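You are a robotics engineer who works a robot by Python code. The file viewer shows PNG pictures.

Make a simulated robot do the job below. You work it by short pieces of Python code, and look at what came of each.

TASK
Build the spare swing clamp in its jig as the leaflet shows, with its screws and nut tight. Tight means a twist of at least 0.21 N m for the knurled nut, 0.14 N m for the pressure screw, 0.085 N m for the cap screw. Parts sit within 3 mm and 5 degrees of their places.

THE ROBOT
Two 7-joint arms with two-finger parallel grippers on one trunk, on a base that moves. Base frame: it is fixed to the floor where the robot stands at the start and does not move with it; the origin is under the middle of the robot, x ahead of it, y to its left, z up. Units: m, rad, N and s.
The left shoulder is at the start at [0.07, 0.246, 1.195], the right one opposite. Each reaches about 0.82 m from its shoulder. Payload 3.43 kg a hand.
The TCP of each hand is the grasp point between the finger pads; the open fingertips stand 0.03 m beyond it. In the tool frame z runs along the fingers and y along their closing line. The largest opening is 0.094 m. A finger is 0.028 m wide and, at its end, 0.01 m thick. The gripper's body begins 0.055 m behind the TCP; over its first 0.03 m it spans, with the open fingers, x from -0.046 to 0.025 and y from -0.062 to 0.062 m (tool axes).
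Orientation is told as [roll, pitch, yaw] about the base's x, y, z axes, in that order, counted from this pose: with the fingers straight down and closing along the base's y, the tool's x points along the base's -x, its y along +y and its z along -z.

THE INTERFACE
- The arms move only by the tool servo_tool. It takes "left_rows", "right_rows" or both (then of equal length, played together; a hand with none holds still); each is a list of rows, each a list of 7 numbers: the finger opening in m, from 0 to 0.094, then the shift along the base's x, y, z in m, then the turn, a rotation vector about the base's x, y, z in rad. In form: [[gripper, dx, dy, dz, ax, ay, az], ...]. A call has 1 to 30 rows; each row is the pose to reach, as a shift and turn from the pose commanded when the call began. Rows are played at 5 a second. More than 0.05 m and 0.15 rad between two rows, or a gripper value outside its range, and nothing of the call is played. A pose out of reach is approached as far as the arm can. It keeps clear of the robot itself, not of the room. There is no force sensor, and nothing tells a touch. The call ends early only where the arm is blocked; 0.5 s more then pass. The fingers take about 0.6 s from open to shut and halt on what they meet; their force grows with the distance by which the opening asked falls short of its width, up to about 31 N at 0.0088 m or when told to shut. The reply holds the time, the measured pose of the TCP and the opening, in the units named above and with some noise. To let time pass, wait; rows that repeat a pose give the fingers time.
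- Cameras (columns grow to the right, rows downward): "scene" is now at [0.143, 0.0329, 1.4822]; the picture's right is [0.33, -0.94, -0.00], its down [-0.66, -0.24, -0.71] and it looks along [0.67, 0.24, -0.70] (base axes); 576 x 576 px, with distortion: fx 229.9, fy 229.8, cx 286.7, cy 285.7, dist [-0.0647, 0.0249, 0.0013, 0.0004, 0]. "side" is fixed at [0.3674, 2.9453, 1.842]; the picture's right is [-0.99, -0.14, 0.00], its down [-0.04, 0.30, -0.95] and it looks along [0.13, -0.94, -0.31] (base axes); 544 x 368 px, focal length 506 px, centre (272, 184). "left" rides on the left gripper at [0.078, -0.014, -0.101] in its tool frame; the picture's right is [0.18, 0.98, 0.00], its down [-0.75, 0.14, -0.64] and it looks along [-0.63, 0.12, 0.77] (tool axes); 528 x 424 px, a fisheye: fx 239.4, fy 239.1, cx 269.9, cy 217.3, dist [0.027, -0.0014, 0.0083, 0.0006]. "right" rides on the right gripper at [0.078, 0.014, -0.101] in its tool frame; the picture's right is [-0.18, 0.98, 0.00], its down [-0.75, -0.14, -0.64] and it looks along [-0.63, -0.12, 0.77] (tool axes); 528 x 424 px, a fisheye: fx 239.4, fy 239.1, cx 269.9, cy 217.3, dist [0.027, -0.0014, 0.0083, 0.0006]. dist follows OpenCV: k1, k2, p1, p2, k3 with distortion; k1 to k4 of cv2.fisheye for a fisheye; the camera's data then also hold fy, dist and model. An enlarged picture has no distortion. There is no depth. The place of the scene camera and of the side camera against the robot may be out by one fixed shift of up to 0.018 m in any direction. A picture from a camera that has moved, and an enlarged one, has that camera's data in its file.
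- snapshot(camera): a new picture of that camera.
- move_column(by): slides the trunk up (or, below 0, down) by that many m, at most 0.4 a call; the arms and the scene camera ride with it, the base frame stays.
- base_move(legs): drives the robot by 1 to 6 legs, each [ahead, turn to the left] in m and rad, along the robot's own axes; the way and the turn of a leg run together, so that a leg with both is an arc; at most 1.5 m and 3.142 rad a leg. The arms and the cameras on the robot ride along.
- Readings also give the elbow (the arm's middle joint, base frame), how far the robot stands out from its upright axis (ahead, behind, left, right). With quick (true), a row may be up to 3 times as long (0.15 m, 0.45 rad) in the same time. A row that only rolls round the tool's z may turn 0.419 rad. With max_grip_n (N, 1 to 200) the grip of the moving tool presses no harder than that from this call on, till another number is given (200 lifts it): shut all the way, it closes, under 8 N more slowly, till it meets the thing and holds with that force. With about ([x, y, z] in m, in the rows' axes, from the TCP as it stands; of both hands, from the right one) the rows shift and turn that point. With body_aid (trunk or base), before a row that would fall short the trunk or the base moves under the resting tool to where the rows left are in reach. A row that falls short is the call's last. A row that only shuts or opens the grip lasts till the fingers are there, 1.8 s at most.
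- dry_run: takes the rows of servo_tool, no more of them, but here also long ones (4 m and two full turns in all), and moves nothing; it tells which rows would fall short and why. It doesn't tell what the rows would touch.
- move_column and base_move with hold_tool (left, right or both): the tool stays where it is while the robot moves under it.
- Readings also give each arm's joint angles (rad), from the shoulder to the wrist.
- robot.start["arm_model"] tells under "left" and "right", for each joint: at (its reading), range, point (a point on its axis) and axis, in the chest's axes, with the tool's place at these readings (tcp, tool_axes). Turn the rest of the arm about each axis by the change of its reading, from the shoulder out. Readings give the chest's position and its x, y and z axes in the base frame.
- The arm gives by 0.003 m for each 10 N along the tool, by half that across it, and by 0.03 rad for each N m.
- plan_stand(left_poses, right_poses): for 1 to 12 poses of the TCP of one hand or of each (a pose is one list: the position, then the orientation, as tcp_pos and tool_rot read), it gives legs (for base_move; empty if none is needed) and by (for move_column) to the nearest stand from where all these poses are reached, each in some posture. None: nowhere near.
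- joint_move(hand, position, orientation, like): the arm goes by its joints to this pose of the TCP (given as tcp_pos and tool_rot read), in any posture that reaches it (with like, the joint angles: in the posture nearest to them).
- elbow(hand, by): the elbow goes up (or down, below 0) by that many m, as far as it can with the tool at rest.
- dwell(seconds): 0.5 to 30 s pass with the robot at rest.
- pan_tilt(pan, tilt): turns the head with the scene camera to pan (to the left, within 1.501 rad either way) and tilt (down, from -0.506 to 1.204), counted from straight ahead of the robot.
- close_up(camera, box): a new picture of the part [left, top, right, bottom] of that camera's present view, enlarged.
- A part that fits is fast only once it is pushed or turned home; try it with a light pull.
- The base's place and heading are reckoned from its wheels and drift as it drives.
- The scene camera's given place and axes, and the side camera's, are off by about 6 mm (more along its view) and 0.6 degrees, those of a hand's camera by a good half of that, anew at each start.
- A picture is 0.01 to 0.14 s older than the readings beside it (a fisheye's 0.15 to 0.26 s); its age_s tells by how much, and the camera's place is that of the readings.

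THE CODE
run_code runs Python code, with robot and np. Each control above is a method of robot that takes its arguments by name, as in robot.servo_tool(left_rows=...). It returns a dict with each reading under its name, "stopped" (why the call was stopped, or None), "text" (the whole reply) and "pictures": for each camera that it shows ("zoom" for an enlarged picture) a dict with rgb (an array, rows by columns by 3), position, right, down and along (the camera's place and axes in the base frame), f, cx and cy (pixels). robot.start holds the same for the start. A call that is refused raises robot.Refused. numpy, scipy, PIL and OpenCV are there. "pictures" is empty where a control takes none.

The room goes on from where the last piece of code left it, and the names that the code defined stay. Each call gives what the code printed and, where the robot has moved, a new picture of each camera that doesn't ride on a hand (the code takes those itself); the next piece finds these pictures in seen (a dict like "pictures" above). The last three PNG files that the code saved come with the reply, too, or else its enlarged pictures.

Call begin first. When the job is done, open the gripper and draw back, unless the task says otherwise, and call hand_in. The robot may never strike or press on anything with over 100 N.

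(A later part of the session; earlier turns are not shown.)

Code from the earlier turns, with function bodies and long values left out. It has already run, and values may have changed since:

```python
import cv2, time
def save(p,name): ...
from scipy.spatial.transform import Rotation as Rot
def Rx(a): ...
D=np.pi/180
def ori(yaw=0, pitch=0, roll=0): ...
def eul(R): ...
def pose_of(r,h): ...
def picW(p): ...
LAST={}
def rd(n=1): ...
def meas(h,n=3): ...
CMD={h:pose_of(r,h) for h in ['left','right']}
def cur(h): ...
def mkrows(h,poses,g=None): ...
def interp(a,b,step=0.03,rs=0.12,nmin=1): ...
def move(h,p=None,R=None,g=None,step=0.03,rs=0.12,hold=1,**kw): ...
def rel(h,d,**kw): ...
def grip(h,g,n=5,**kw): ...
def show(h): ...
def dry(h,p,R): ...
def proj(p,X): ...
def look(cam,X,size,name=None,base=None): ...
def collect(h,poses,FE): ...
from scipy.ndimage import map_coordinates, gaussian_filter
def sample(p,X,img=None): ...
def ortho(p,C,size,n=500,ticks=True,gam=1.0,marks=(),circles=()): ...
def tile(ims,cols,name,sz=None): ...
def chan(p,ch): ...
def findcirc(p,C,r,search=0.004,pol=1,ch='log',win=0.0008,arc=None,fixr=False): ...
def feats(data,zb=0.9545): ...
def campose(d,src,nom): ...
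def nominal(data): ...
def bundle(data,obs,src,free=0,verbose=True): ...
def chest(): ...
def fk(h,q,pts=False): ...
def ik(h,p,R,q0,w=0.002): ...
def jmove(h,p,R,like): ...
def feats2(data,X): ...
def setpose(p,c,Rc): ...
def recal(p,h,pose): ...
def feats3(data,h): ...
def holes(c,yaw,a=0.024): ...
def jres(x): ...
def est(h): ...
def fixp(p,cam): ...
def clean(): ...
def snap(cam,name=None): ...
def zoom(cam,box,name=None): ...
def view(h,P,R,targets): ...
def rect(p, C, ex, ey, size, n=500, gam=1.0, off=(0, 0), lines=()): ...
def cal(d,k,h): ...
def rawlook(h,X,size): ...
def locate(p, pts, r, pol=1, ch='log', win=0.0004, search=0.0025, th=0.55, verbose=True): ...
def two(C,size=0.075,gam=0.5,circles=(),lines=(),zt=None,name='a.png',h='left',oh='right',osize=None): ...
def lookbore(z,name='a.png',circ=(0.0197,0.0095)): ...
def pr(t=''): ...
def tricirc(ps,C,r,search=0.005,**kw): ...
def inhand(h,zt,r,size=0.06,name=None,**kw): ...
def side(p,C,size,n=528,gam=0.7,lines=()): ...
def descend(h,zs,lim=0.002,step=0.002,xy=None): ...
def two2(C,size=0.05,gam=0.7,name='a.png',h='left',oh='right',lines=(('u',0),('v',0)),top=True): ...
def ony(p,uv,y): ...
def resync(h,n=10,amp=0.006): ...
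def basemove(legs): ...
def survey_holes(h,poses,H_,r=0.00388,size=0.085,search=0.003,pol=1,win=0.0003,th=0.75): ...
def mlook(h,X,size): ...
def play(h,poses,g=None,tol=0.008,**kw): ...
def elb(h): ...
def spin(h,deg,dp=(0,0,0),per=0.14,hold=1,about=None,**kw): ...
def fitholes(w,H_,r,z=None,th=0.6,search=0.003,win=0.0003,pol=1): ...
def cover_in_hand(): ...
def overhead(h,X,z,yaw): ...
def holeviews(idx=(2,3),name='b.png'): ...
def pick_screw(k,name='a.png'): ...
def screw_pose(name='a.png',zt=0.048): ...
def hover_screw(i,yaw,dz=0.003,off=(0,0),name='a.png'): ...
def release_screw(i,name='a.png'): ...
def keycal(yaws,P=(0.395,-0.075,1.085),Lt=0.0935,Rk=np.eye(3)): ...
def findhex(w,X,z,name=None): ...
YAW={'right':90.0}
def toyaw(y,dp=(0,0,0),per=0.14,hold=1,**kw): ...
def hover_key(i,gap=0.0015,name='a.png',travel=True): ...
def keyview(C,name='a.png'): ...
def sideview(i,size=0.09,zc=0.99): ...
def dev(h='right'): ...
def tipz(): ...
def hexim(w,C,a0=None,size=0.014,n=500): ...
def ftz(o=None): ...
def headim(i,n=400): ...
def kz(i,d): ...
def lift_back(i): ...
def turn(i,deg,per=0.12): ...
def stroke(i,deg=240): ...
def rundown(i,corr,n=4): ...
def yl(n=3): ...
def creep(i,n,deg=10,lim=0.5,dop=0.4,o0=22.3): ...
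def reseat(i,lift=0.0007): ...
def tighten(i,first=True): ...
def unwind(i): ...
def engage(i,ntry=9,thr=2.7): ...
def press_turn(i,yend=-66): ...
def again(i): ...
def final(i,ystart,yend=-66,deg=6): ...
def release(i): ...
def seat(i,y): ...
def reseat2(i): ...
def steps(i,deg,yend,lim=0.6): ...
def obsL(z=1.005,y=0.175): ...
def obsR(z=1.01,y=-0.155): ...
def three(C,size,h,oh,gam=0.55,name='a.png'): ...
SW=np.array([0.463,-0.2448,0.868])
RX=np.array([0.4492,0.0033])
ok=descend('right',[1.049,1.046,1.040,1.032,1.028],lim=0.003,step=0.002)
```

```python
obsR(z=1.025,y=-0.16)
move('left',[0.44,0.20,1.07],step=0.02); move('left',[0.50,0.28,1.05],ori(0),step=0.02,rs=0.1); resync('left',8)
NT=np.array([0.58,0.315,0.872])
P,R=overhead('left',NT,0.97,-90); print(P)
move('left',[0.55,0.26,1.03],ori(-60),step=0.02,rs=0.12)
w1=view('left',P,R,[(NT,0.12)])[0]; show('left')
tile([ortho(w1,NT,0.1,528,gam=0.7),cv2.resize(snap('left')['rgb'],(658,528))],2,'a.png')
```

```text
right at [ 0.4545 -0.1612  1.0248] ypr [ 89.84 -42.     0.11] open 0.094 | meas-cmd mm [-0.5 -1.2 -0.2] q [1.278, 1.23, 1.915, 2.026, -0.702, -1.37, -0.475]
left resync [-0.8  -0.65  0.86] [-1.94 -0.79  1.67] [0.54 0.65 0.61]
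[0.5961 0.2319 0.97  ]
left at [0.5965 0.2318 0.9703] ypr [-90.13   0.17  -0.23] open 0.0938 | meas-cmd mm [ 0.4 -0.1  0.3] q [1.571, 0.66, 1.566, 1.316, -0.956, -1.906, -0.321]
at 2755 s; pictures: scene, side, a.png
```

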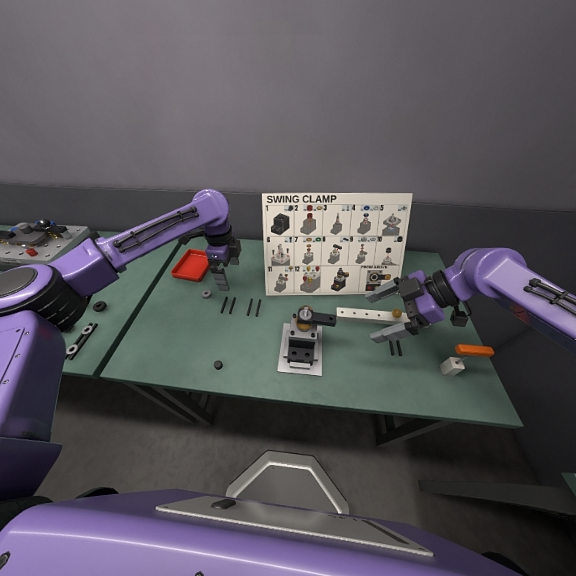

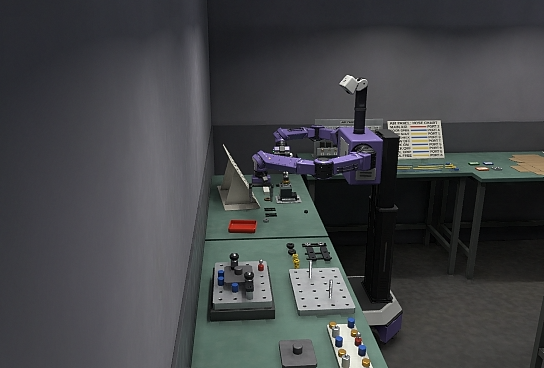

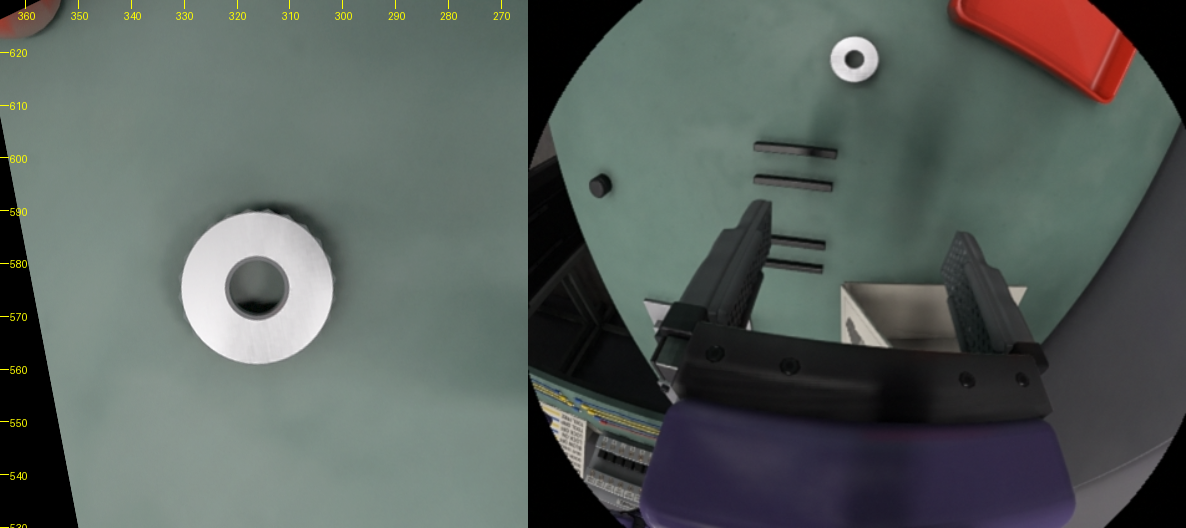

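```python
f=findcirc(w1,[0.5755,0.316,0.872],0.0143,0.002,pol=-1); print(f['C'],f['r']); NT=f['C'].copy()
move('left',[NT[0],NT[1],0.97],ori(-45),g=0.048,step=0.02); move('left',[NT[0],NT[1],0.95],ori(0),step=0.02)
move('left',[NT[0],NT[1],0.912],step=0.012); rd()
w=look('left',NT,0.06); im=ortho(w,NT,0.05,528,marks=[CMD['left'][0]],gam=0.6)
descend('left',[0.896,0.8917],lim=0.003,step=0.004)
grip('left',0.0,6,max_grip_n=20); print(LAST['r']['left_opening'])
rel('left',(0,0,0.03),step=0.005); rd(); print(LAST['r']['left_opening'])
p,R=est('left'); Cc=p+R@[0,0,0.0197]; w=look('left',Cc,0.06)
tile([im,ortho(w,Cc,0.05,528,marks=[p],gam=0.6),w],3,'b.png')
assert 0.027<LAST['r']['left_opening']<0.032
move('left',[0.53,0.27,1.0],step=0.02); move('left',[0.46,0.18,1.08],step=0.02)
move('left',[RX[0],RX[1],1.08],step=0.02); move('left',[RX[0],RX[1],1.057],step=0.006); rd(); show('left')
w,o=two2([RX[0],RX[1],1.0225],0.05,gam=0.55)
```

```text
[0.5754 0.3163 0.872 ] 0.014372089295774947
z 896.0 dev [-0.6  0.9 -0.2] [-0.23  0.    0.11]
z 891.7 dev [ 0.   1.4 -0.9] [-0.23  0.    0.11]
0.029
0.029
left at [0.4493 0.0024 1.0568] ypr [0.06 0.17 0.17] open 0.029 | meas-cmd mm [ 0.1 -0.9 -0.2] q [2.072, 0.288, 1.274, 1.67, -0.592, -1.682, 1.763]
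at 2776 s; pictures: scene, side, b.png, a.png
```

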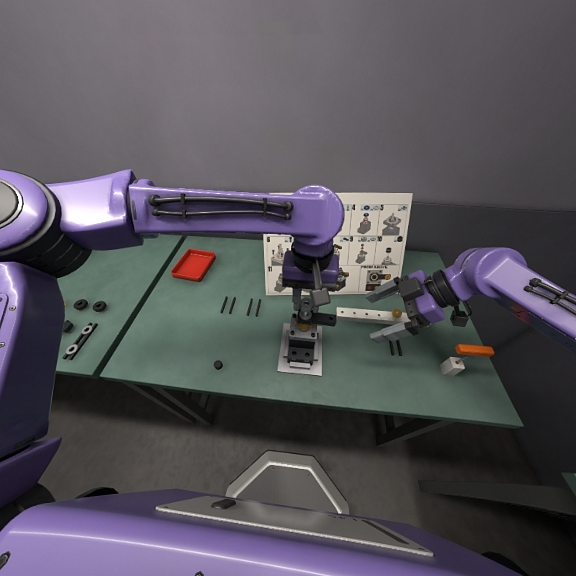

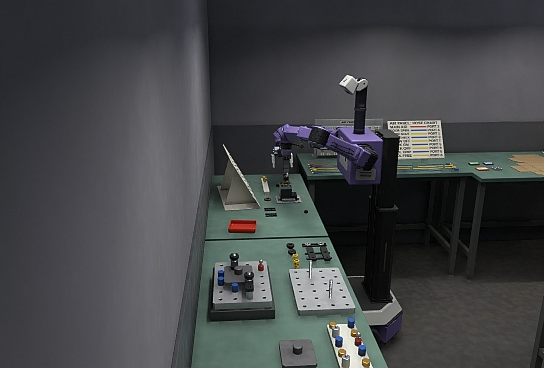

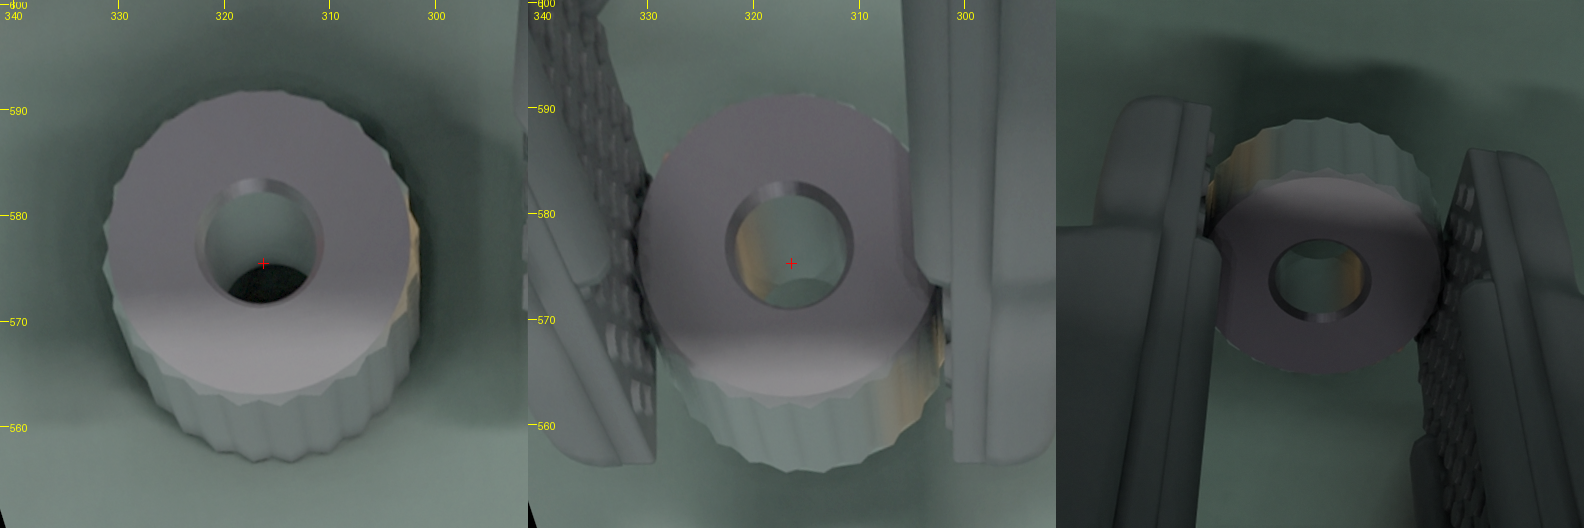

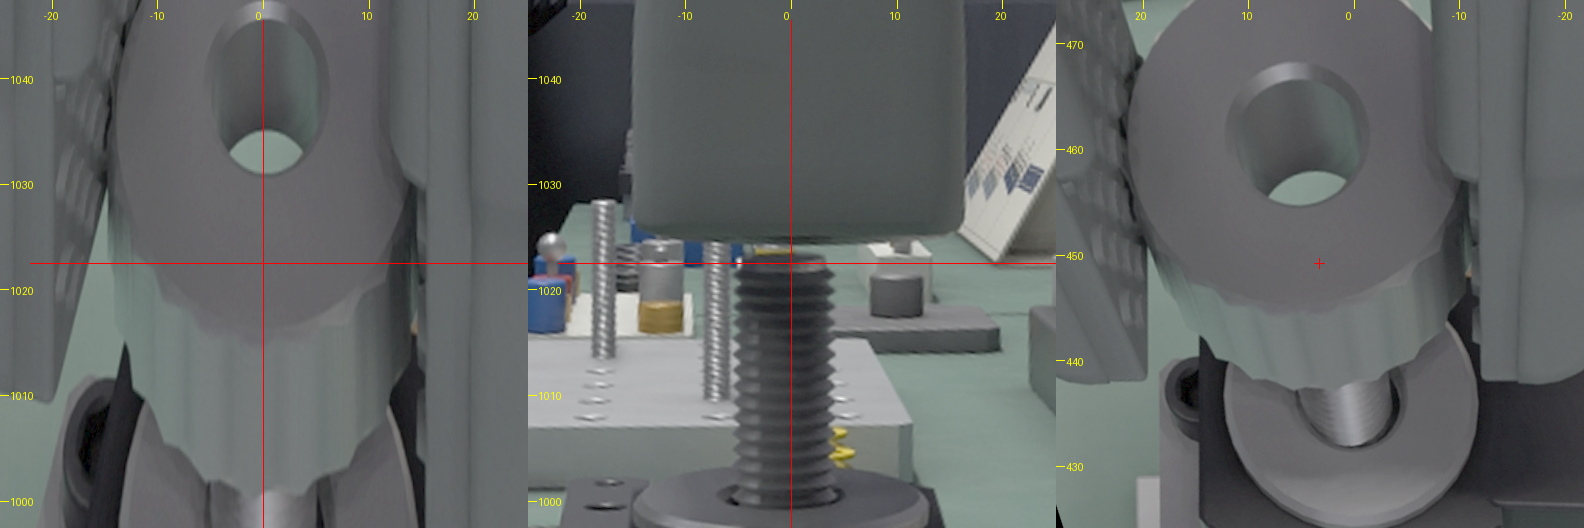

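```python
rel('left',(-0.001,0,0.001),step=0.002)
YAW['left']=0
def toyawh(h,y,dp=(0,0,0),per=0.14,hold=1,**kw):
    r=spin(h,y-YAW[h],dp,per=per,hold=hold,**kw); YAW[h]=y; return r
toyawh('left',85); rd(); show('left')
w,o,s=three([RX[0],RX[1],1.0225],0.045,'left','right')
p,R=est('left'); b=snap('left'); w=look('left',p+R@[0,0,0.025],0.06,base=b)
tile([ortho(w,p+R@[0,0,z],0.045,500,gam=0.6,circles=[(p,r) for r in rr]) for z,rr in [(0.0177,(0.006,0.0143)),(0.0317,(0.005,0.015))]]+[ortho(w,[RX[0],RX[1],0.9992],0.045,500,gam=0.6,circles=[(RX,0.0135),(RX,0.005)])],3,'b.png')
```

```text
left at [0.4484 0.0028 1.0584] ypr [84.68 -0.06  0.11] open 0.029 | meas-cmd mm [ 0.2 -0.5  0.4] q [2.454, 0.084, 0.864, 1.676, -0.255, -1.314, 2.845]
at 2780 s; pictures: scene, side, a.png, b.png
```

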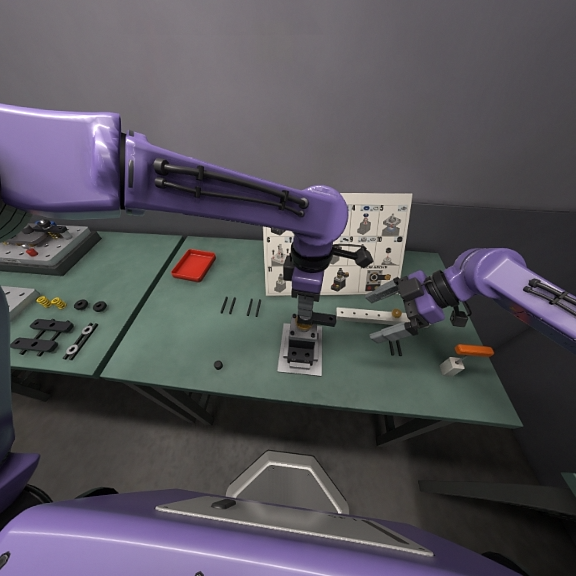

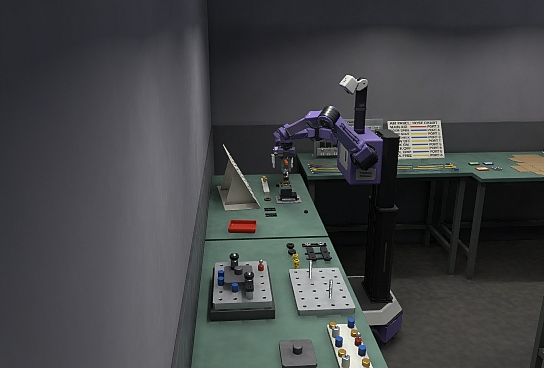

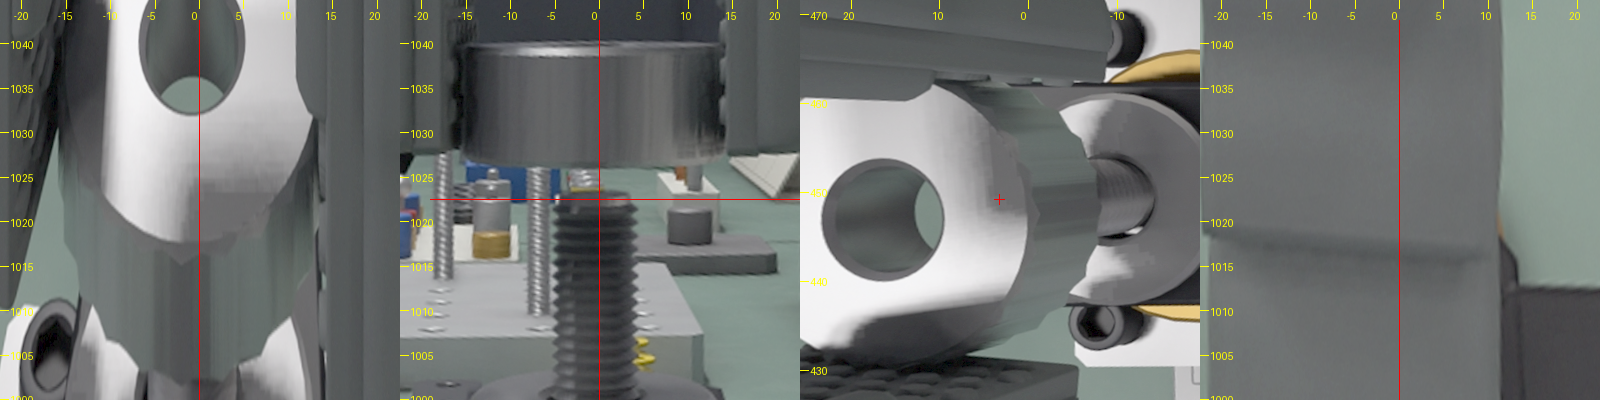

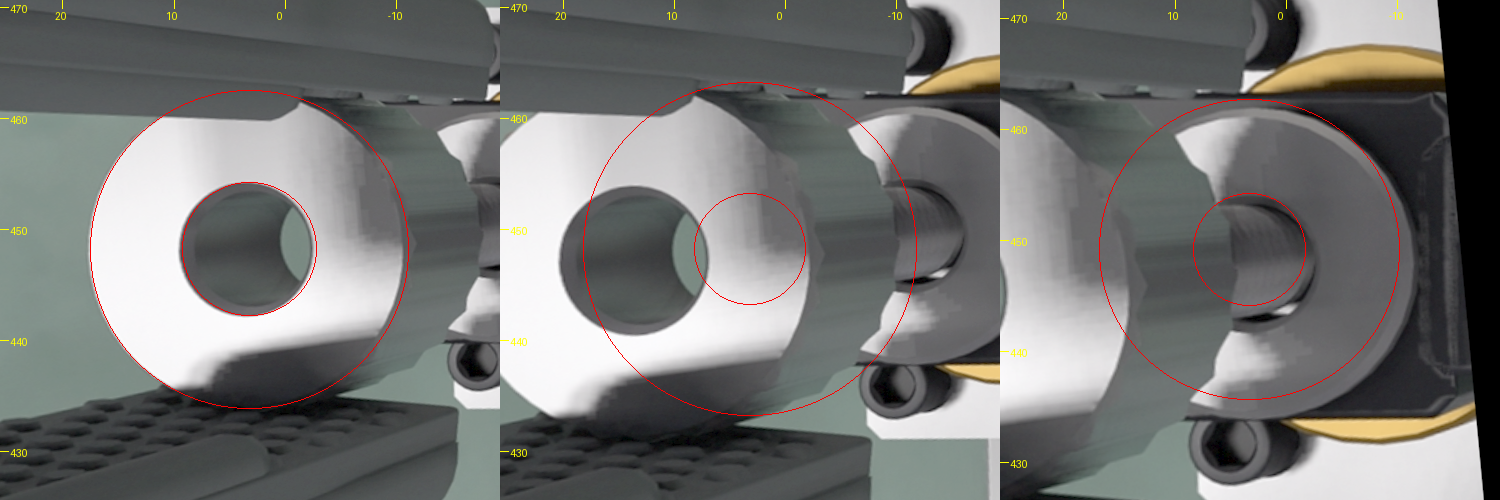

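```python
rel('left',(0.0002,-0.0006,0),step=0.002); NP=CMD['left'][0][:2].copy()
ok=descend('left',[1.055,1.053,1.0515,1.050,1.0485,1.047,1.0455,1.044],lim=0.0022,step=0.0015); print(ok)
w,o,s=three([RX[0],RX[1],1.0225],0.045,'left','right')
```

```text
z 1055.0 dev [ 0.9  0.1 -0.2] [84.68 -0.06  0.11]
z 1053.0 dev [-0.3 -0.6 -0.3] [84.68 -0.06  0.11]
z 1051.5 dev [0.4 0.2 0.2] [84.68 -0.06  0.23]
z 1050.0 dev [ 0.9  0.6 -0.3] [84.68 -0.06  0.23]
z 1048.5 dev [-0.3  0.3  0.2] [84.68 -0.06  0.23]
z 1047.0 dev [ 0.6  0.3 -0.1] [84.68 -0.06  0.23]
z 1045.5 dev [ 0.4 -0.  -0.2] [84.68 -0.06  0.23]
z 1044.0 dev [ 1.   0.5 -0.2] [84.68 -0.06  0.23]
True
at 2790 s; pictures: scene, side, a.png
```

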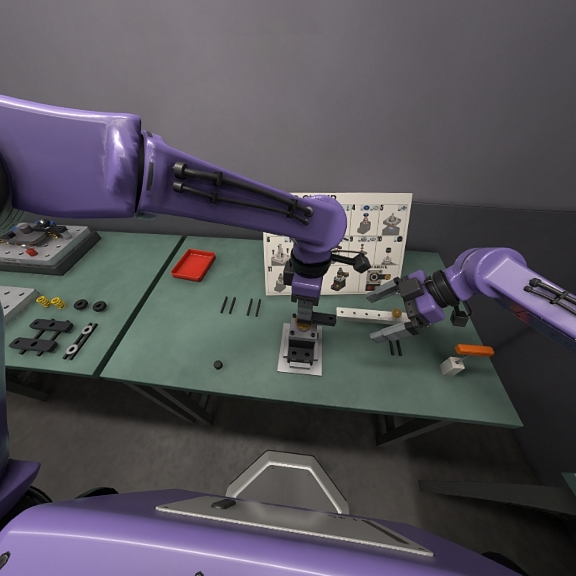

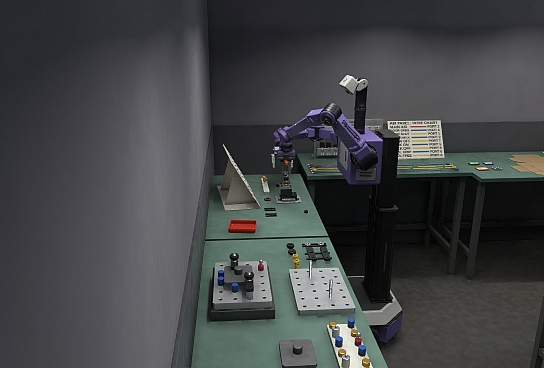

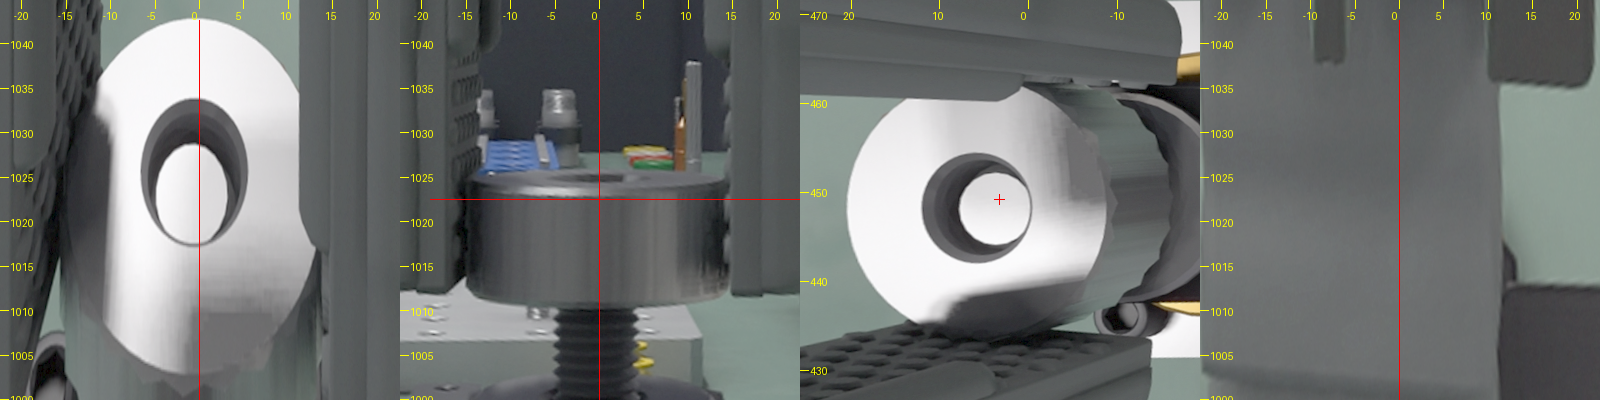

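```python
ok=descend('left',list(np.arange(1.0425,1.030,-0.0015)),lim=0.0018,step=0.0015); print(ok)
w,o,s=three([RX[0],RX[1],1.008],0.045,'left','right')
```

```text
z 1042.5 dev [-1.2  1.5 -1.4] [84.68 -0.06  0.23]
z 1041.0 dev [ 0.5 -0.  -0.1] [84.68 -0.06  0.23]
z 1039.5 dev [ 0.4 -0.5  0.3] [84.68 -0.06  0.23]
z 1038.0 dev [ 1.5 -0.9 -0.9] [84.68 -0.06  0.23]
z 1036.5 dev [ 0.  -0.3  0.5] [84.68 -0.06  0.23]
z 1035.0 dev [-0.2 -0.1  1.9] [84.68  0.06  0.11]
False
at 2796 s; pictures: scene, side, a.png
```

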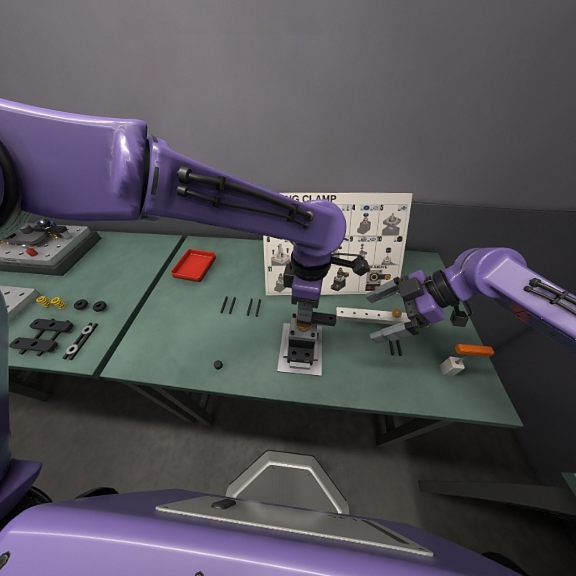

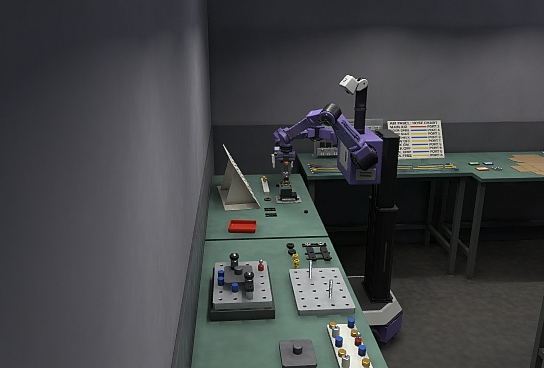

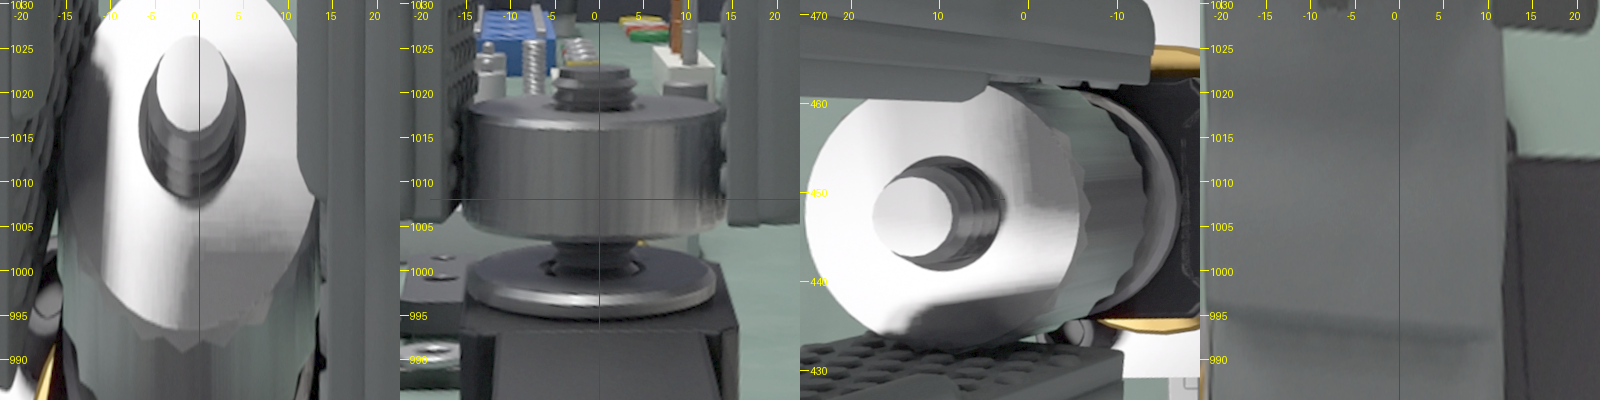

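```python
def nutim(n=400,h='right',C=None,size=0.04,lines=(0.9992,1.005,1.0132)):
    C=[RX[0],RX[1],1.008] if C is None else C
    o=look(h,C,size*1.2); return side(o,C,size,n,gam=0.55,lines=[('u',0)]+[('v',z) for z in lines])
rel('left',(0,0,0.0005),step=0.002)
ims=[nutim()]
toyawh('left',-90,dp=(0,0,-0.0015*175/360),per=0.1); rd(); print(dev('left'),LAST['r']['left_opening'],LAST['r']['left_joint angles']); ims.append(nutim())
toyawh('left',-125,dp=(0,0,-0.0015*35/360),per=0.1); rd(); print(dev('left'),LAST['r']['left_opening'],LAST['r']['left_joint angles'])
grip('left',0.044,4); toyawh('left',-90); rd(); ims.append(nutim()); print(dev('left'))
tile(ims,3,'a.png')
```

```text
(array([-0.2,  0.6,  0.9]), -0.24) 0.029 [1.944, 0.312, 1.354, 1.693, -0.696, -1.735, 0.258]
(array([ 0.6,  0.8, -0.9]), -0.19) 0.0289 [1.826, 0.33, 1.477, 1.689, -0.74, -1.862, -0.264]
(array([ 0.2,  0.3, -0.4]), -0.3)
at 2809 s; pictures: scene, side, a.png
```

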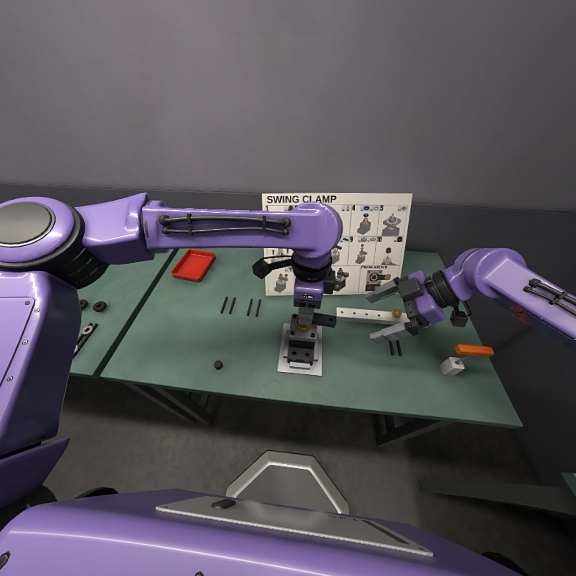

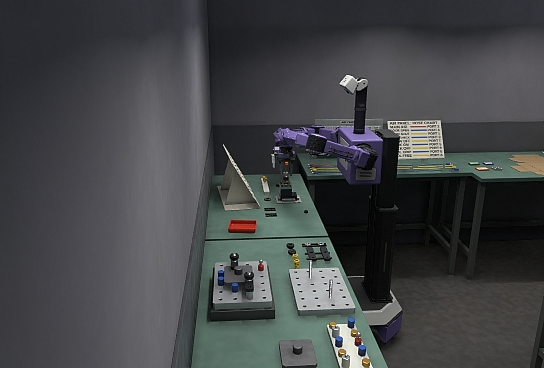

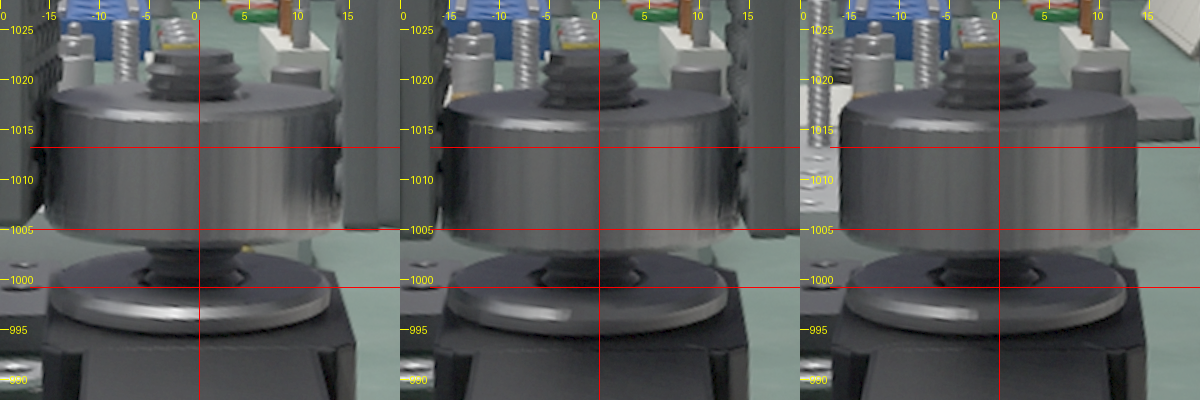

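```python
NZ={'z':CMD['left'][0][2]+0.0004}
def nstroke(deg=260,y0=72,force=20,im=True):
    move('left',[NP[0],NP[1],NZ['z']],g=0.044,step=0.002); toyawh('left',y0,per=0.14)
    grip('left',0.0,5,max_grip_n=force); o=LAST['r']['left_opening']
    NZ['z']-=0.0015*deg/360
    toyawh('left',y0-deg,dp=(0,0,-0.0015*deg/360),per=0.12); rd(); print('stroke',o,dev('left'),LAST['r']['left_opening'],LAST['r']['left_joint angles'][6],'z %.4f'%NZ['z'])
    grip('left',0.044,4); toyawh('left',-90); return nutim()
ims=[nstroke() for k in range(3)]
tile(ims,3,'a.png')
```

```text
stroke 0.0291 (array([1. , 0.6, 0.7]), 0.24) 0.029 -1.211 z 1.0339
stroke 0.0294 (array([ 1. ,  0.5, -0.5]), 0.18) 0.0292 -1.208 z 1.0329
stroke 0.0285 (array([-0.4,  1.3, -0.8]), -0.04) 0.0287 -1.225 z 1.0318
at 2871 s; pictures: scene, side, a.png
```

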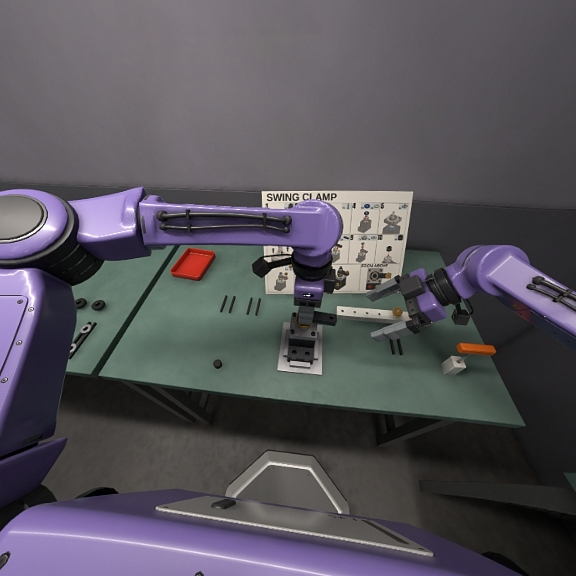

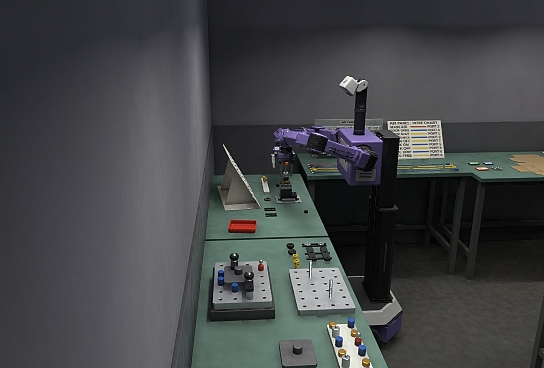

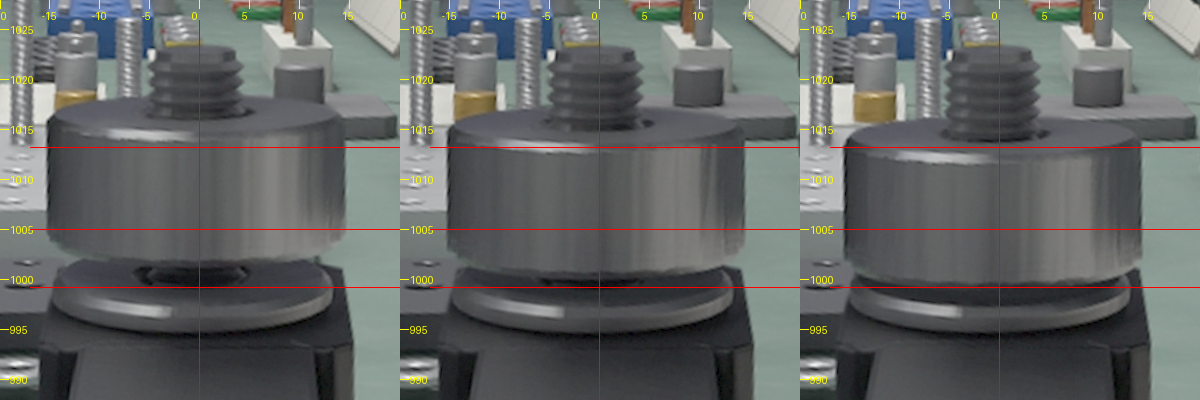

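```python
ims=[nstroke()]
def ylh(h):
    rd(); return float(Rot.from_matrix(cur(h)[1]@CMD[h][1].T).as_rotvec()[2]/D), LAST['r'][h+'_opening']*1e3
def nsteps(deg=13,y0=72,yend=-188,force=20,lim=1.0):
    move('left',[NP[0],NP[1],NZ['z']],g=0.044,step=0.002); toyawh('left',y0,per=0.14)
    grip('left',0.0,5,max_grip_n=force); out=[]
    while YAW['left']-deg>=yend:
        NZ['z']-=0.0015*deg/360; toyawh('left',YAW['left']-deg,dp=(0,0,-0.0015*deg/360),per=0.08); a1=dev('left')[1]; a,o=ylh('left')
        out.append('%.0f:%.2f/%.2f/%.1f/%.1f'%(YAW['left'],a1,a,o,dev('left')[0][2]))
        if a>lim: break
    print(' '.join(out))
nsteps(deg=20); grip('left',0.044,4); toyawh('left',-90); ims.append(nutim()); tile(ims,2,'a.png')
s=look('scene',[RX[0],RX[1]-0.02,0.99],0.14); save(s,'b.png')
```

```text
stroke 0.029 (array([-0.1, -0.1, -0.8]), 0.07) 0.0286 -1.225 z 1.0307
52:0.02/0.02/29.2/-0.8 32:0.20/0.09/29.2/-0.8 12:-0.14/-0.20/29.2/-0.4 -8:-0.08/-0.08/29.2/-0.4 -28:-0.19/-0.02/29.2/-0.9 -48:0.16/0.16/29.2/-0.9 -68:0.10/0.10/29.2/-0.9 -88:0.34/0.11/29.2/-0.8 -108:-0.06/0.05/28.7/-0.7 -128:0.52/0.23/28.7/-0.8 -148:0.58/0.23/28.7/-0.3 -168:0.52/0.35/28.8/-0.3 -188:0.53/0.41/29.1/-0.1
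at 2929 s; pictures: scene, side, a.png, b.png
```

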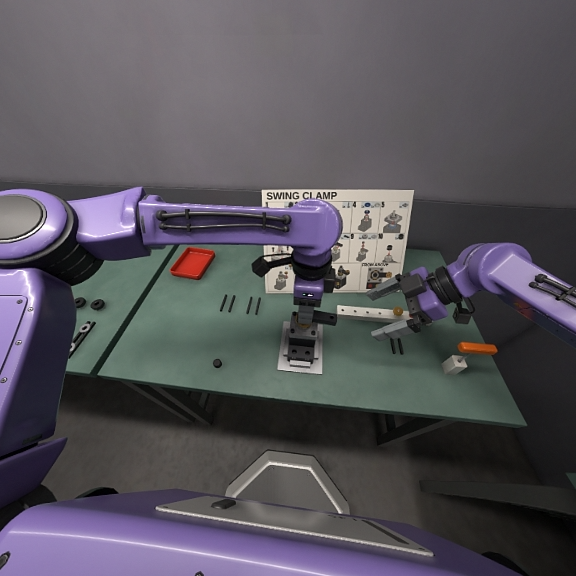

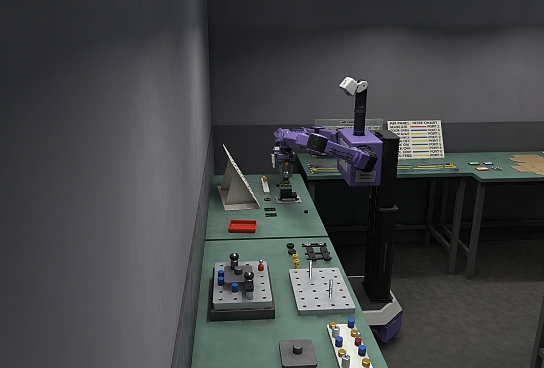

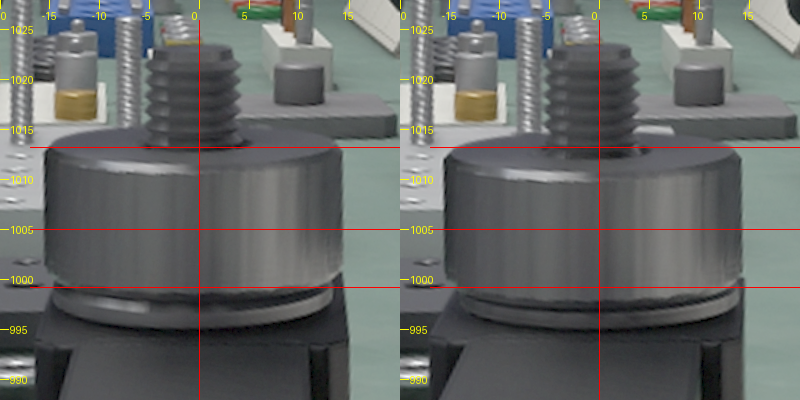

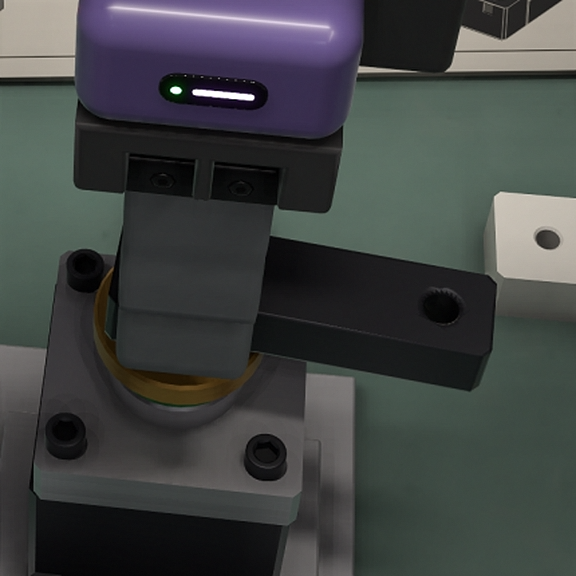

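```python
move('left',[NP[0],NP[1],1.09],step=0.012); 
C=np.array([RX[0],RX[1]-0.025,0.9965])
P,R=overhead('left',[RX[0],RX[1]-0.015,0],1.075,-90); print(P)
move('left',[P[0],P[1]+0.02,1.09],R,step=0.02); rd(); b=snap('left'); w=look('left',C,0.14,base=b); show('left')
tile([ortho(w,C,0.12,780,gam=0.55),ortho(w,[RX[0],RX[1],0.95],0.12,780,gam=0.55)],2,'a.png')
```

```text
[ 0.4653 -0.0948  1.075 ]
left at [ 0.4664 -0.0743  1.0895] ypr [-90.07   0.11   0.  ] open 0.0441 | meas-cmd mm [ 1.   0.5 -0.5] q [2.049, 0.019, 1.37, 1.323, -0.478, -1.845, 0.234]
at 2932 s; pictures: scene, side, a.png
```

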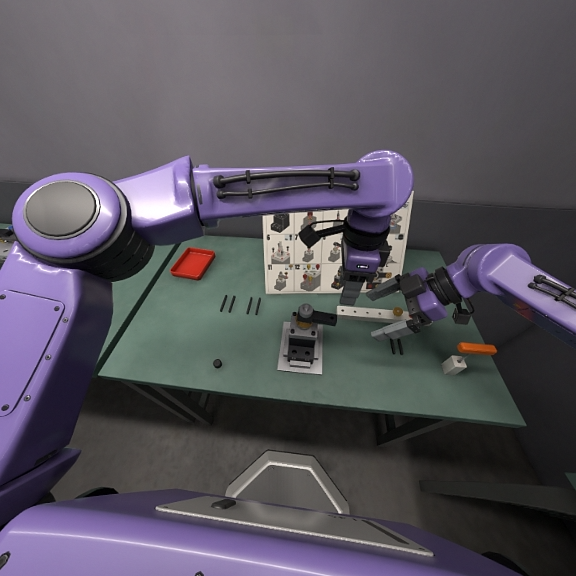

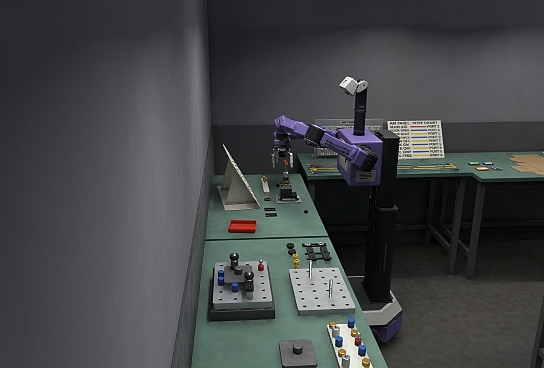

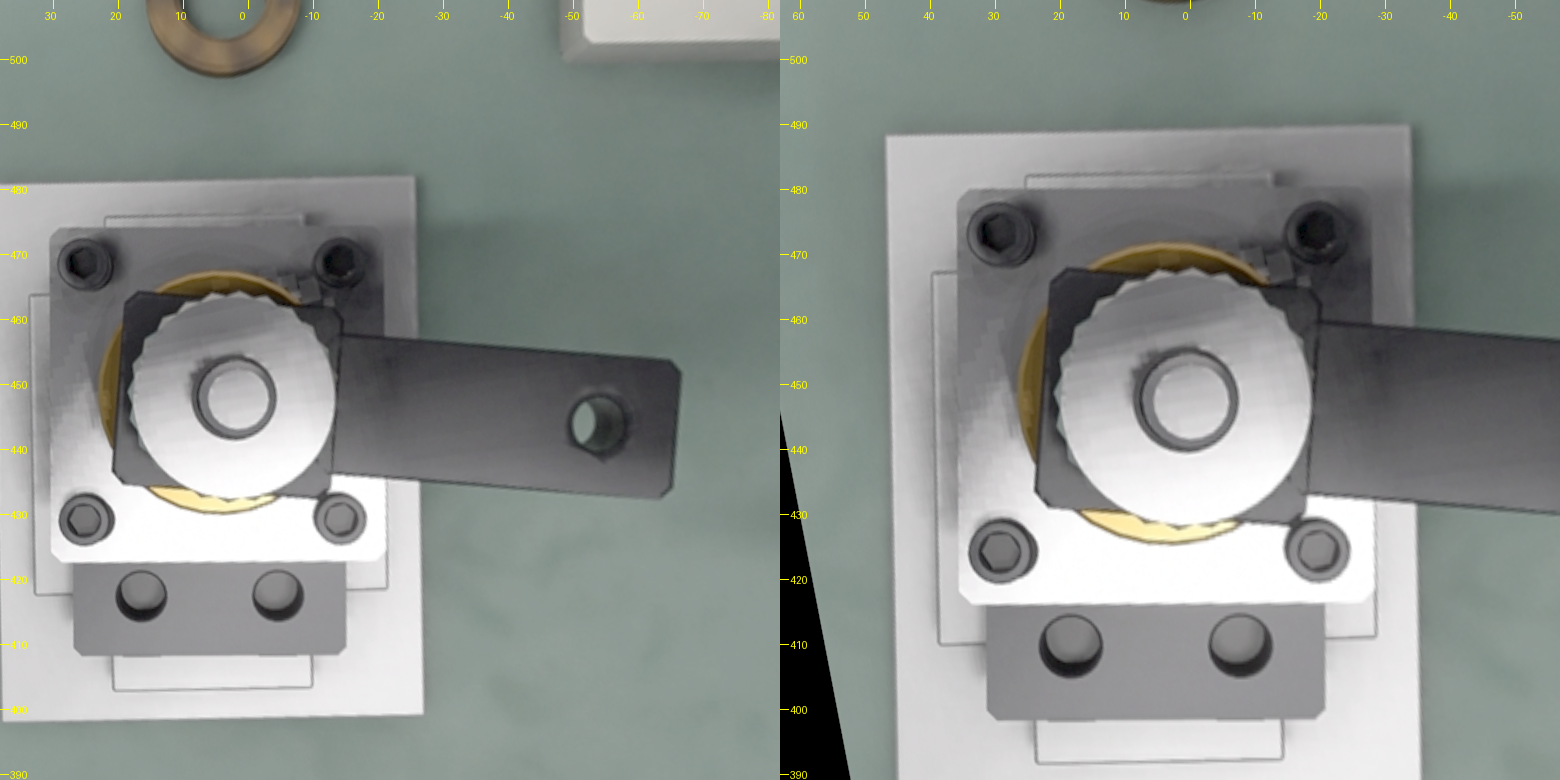

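```python
w_before=w
def leverlook(name='a.png'):
    move('left',[0.4653,-0.060,1.09],ori(-90),step=0.02); rd(); b=snap('left'); return look('left',[RX[0],RX[1]-0.025,0.9965],0.14,base=b)
move('left',[0.4488,-0.052,1.07],ori(-89.3),g=0.044,step=0.015); move('left',[0.4488,-0.052,1.0145],step=0.008); rd(); print(dev('left'))
grip('left',0.0,8,max_grip_n=15); rd(); print(dev('left'),LAST['r']['left_opening'])
grip('left',0.044,4); move('left',[0.4488,-0.052,1.09],step=0.012)
w=leverlook(); YAW['left']=-90
tile([ortho(w_before,C,0.12,780,gam=0.55),ortho(w,C,0.12,780,gam=0.55)],2,'a.png')
```

```text
(array([ 0.6, -0.2, -0.5]), -0.31)
(array([ 0.6,  0.1, -0.7]), -0.14) 0.0219
at 2944 s; pictures: scene, side, a.png
```

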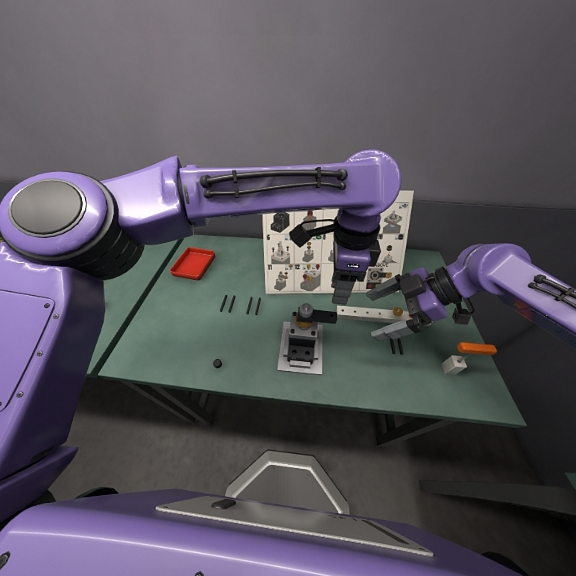

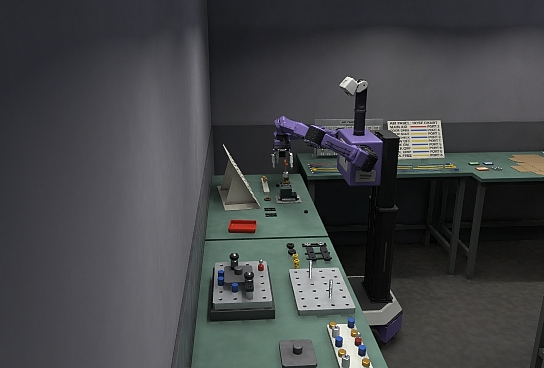

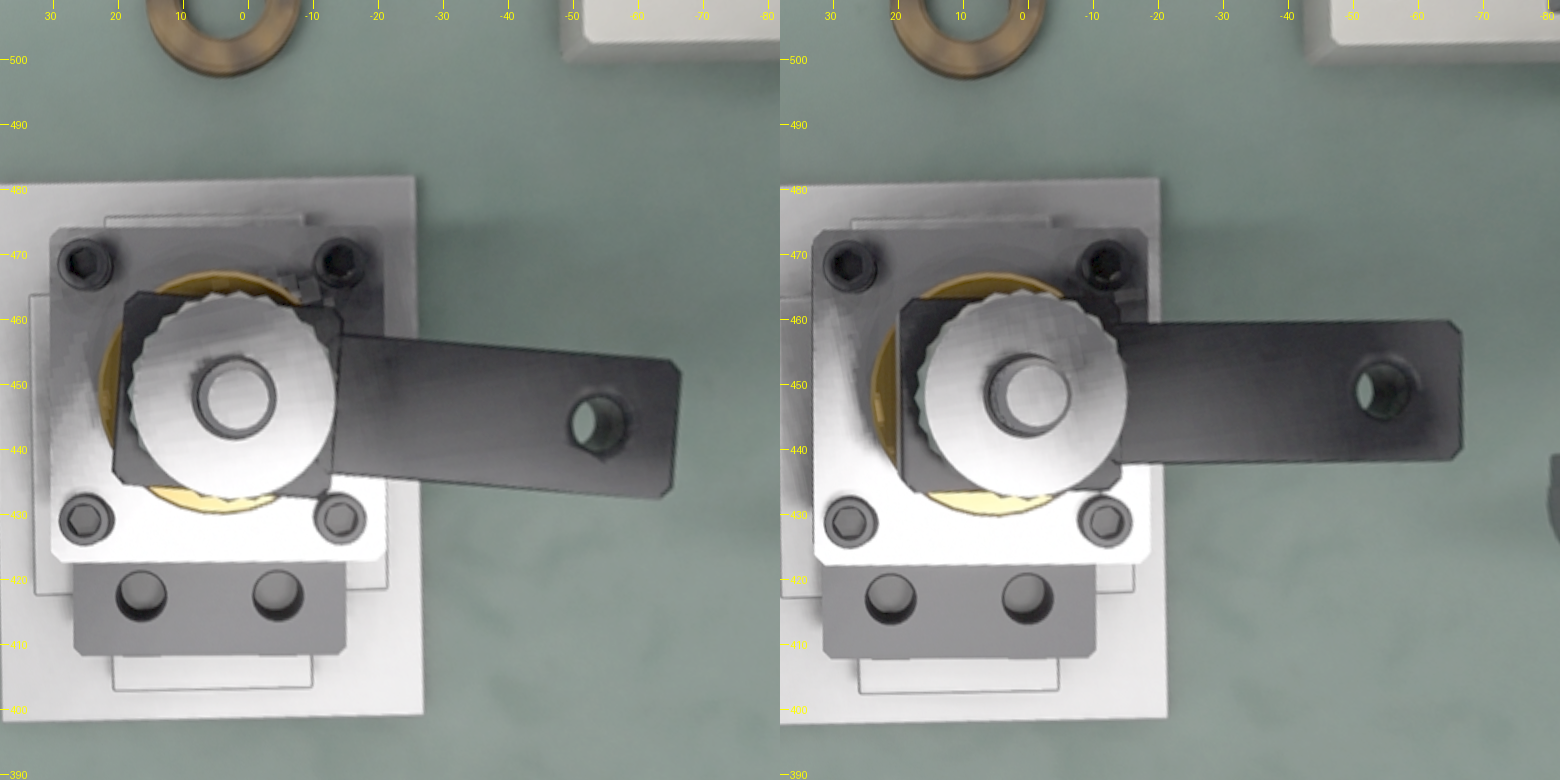

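```python
def knurl(w,C,r0=0.0143,rr=(0.0144,0.0150),N=24,arc=(90,90),z=None):
    f=findcirc(w,C,r0,0.002,pol=-1); c=f['C']; th=np.linspace(arc[0]-arc[1],arc[0]+arc[1],720,endpoint=False)*D; rs=np.linspace(rr[0],rr[1],7)
    X=np.zeros((720,7,3))+c; X[...,0]+=np.cos(th)[:,None]*rs; X[...,1]+=np.sin(th)[:,None]*rs
    o=sample(w,X,chan(w,'gray')).mean(1); o=o/gaussian_filter(o,60)-1
    res={n:abs((o*np.exp(-1j*n*th)).mean()) for n in (20,22,24,26,28,30)}
    a=(o*np.exp(-1j*N*th)).mean(); return c,round(-np.angle(a)/N/D,2),{k:round(v,3) for k,v in res.items()}
Cn=[0.4483,0.003,1.0128]
for ww in (w_before,w): print(knurl(ww,Cn,arc=(-90,75)),knurl(ww,Cn,arc=(90,75)))
tile([ortho(w_before,Cn,0.036,600,gam=0.8),ortho(w,Cn,0.036,600,gam=0.8)],2,'a.png')
```

```text
(array([0.4484, 0.0029, 1.0128]), np.float64(-3.62), {20: np.float64(0.053), 22: np.float64(0.116), 24: np.float64(0.123), 26: np.float64(0.083), 28: np.float64(0.054), 30: np.float64(0.025)}) (array([0.4484, 0.0029, 1.0128]), np.float64(-2.66), {20: np.float64(0.031), 22: np.float64(0.18), 24: np.float64(0.242), 26: np.float64(0.126), 28: np.float64(0.052), 30: np.float64(0.028)})
(array([0.4487, 0.0025, 1.0128]), np.float64(0.24), {20: np.float64(0.046), 22: np.float64(0.099), 24: np.float64(0.151), 26: np.float64(0.132), 28: np.float64(0.092), 30: np.float64(0.033)}) (array([0.4487, 0.0025, 1.0128]), np.float64(3.25), {20: np.float64(0.079), 22: np.float64(0.083), 24: np.float64(0.11), 26: np.float64(0.082), 28: np.float64(0.024), 30: np.float64(0.009)})
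at 2944 s; pictures: a.png
```

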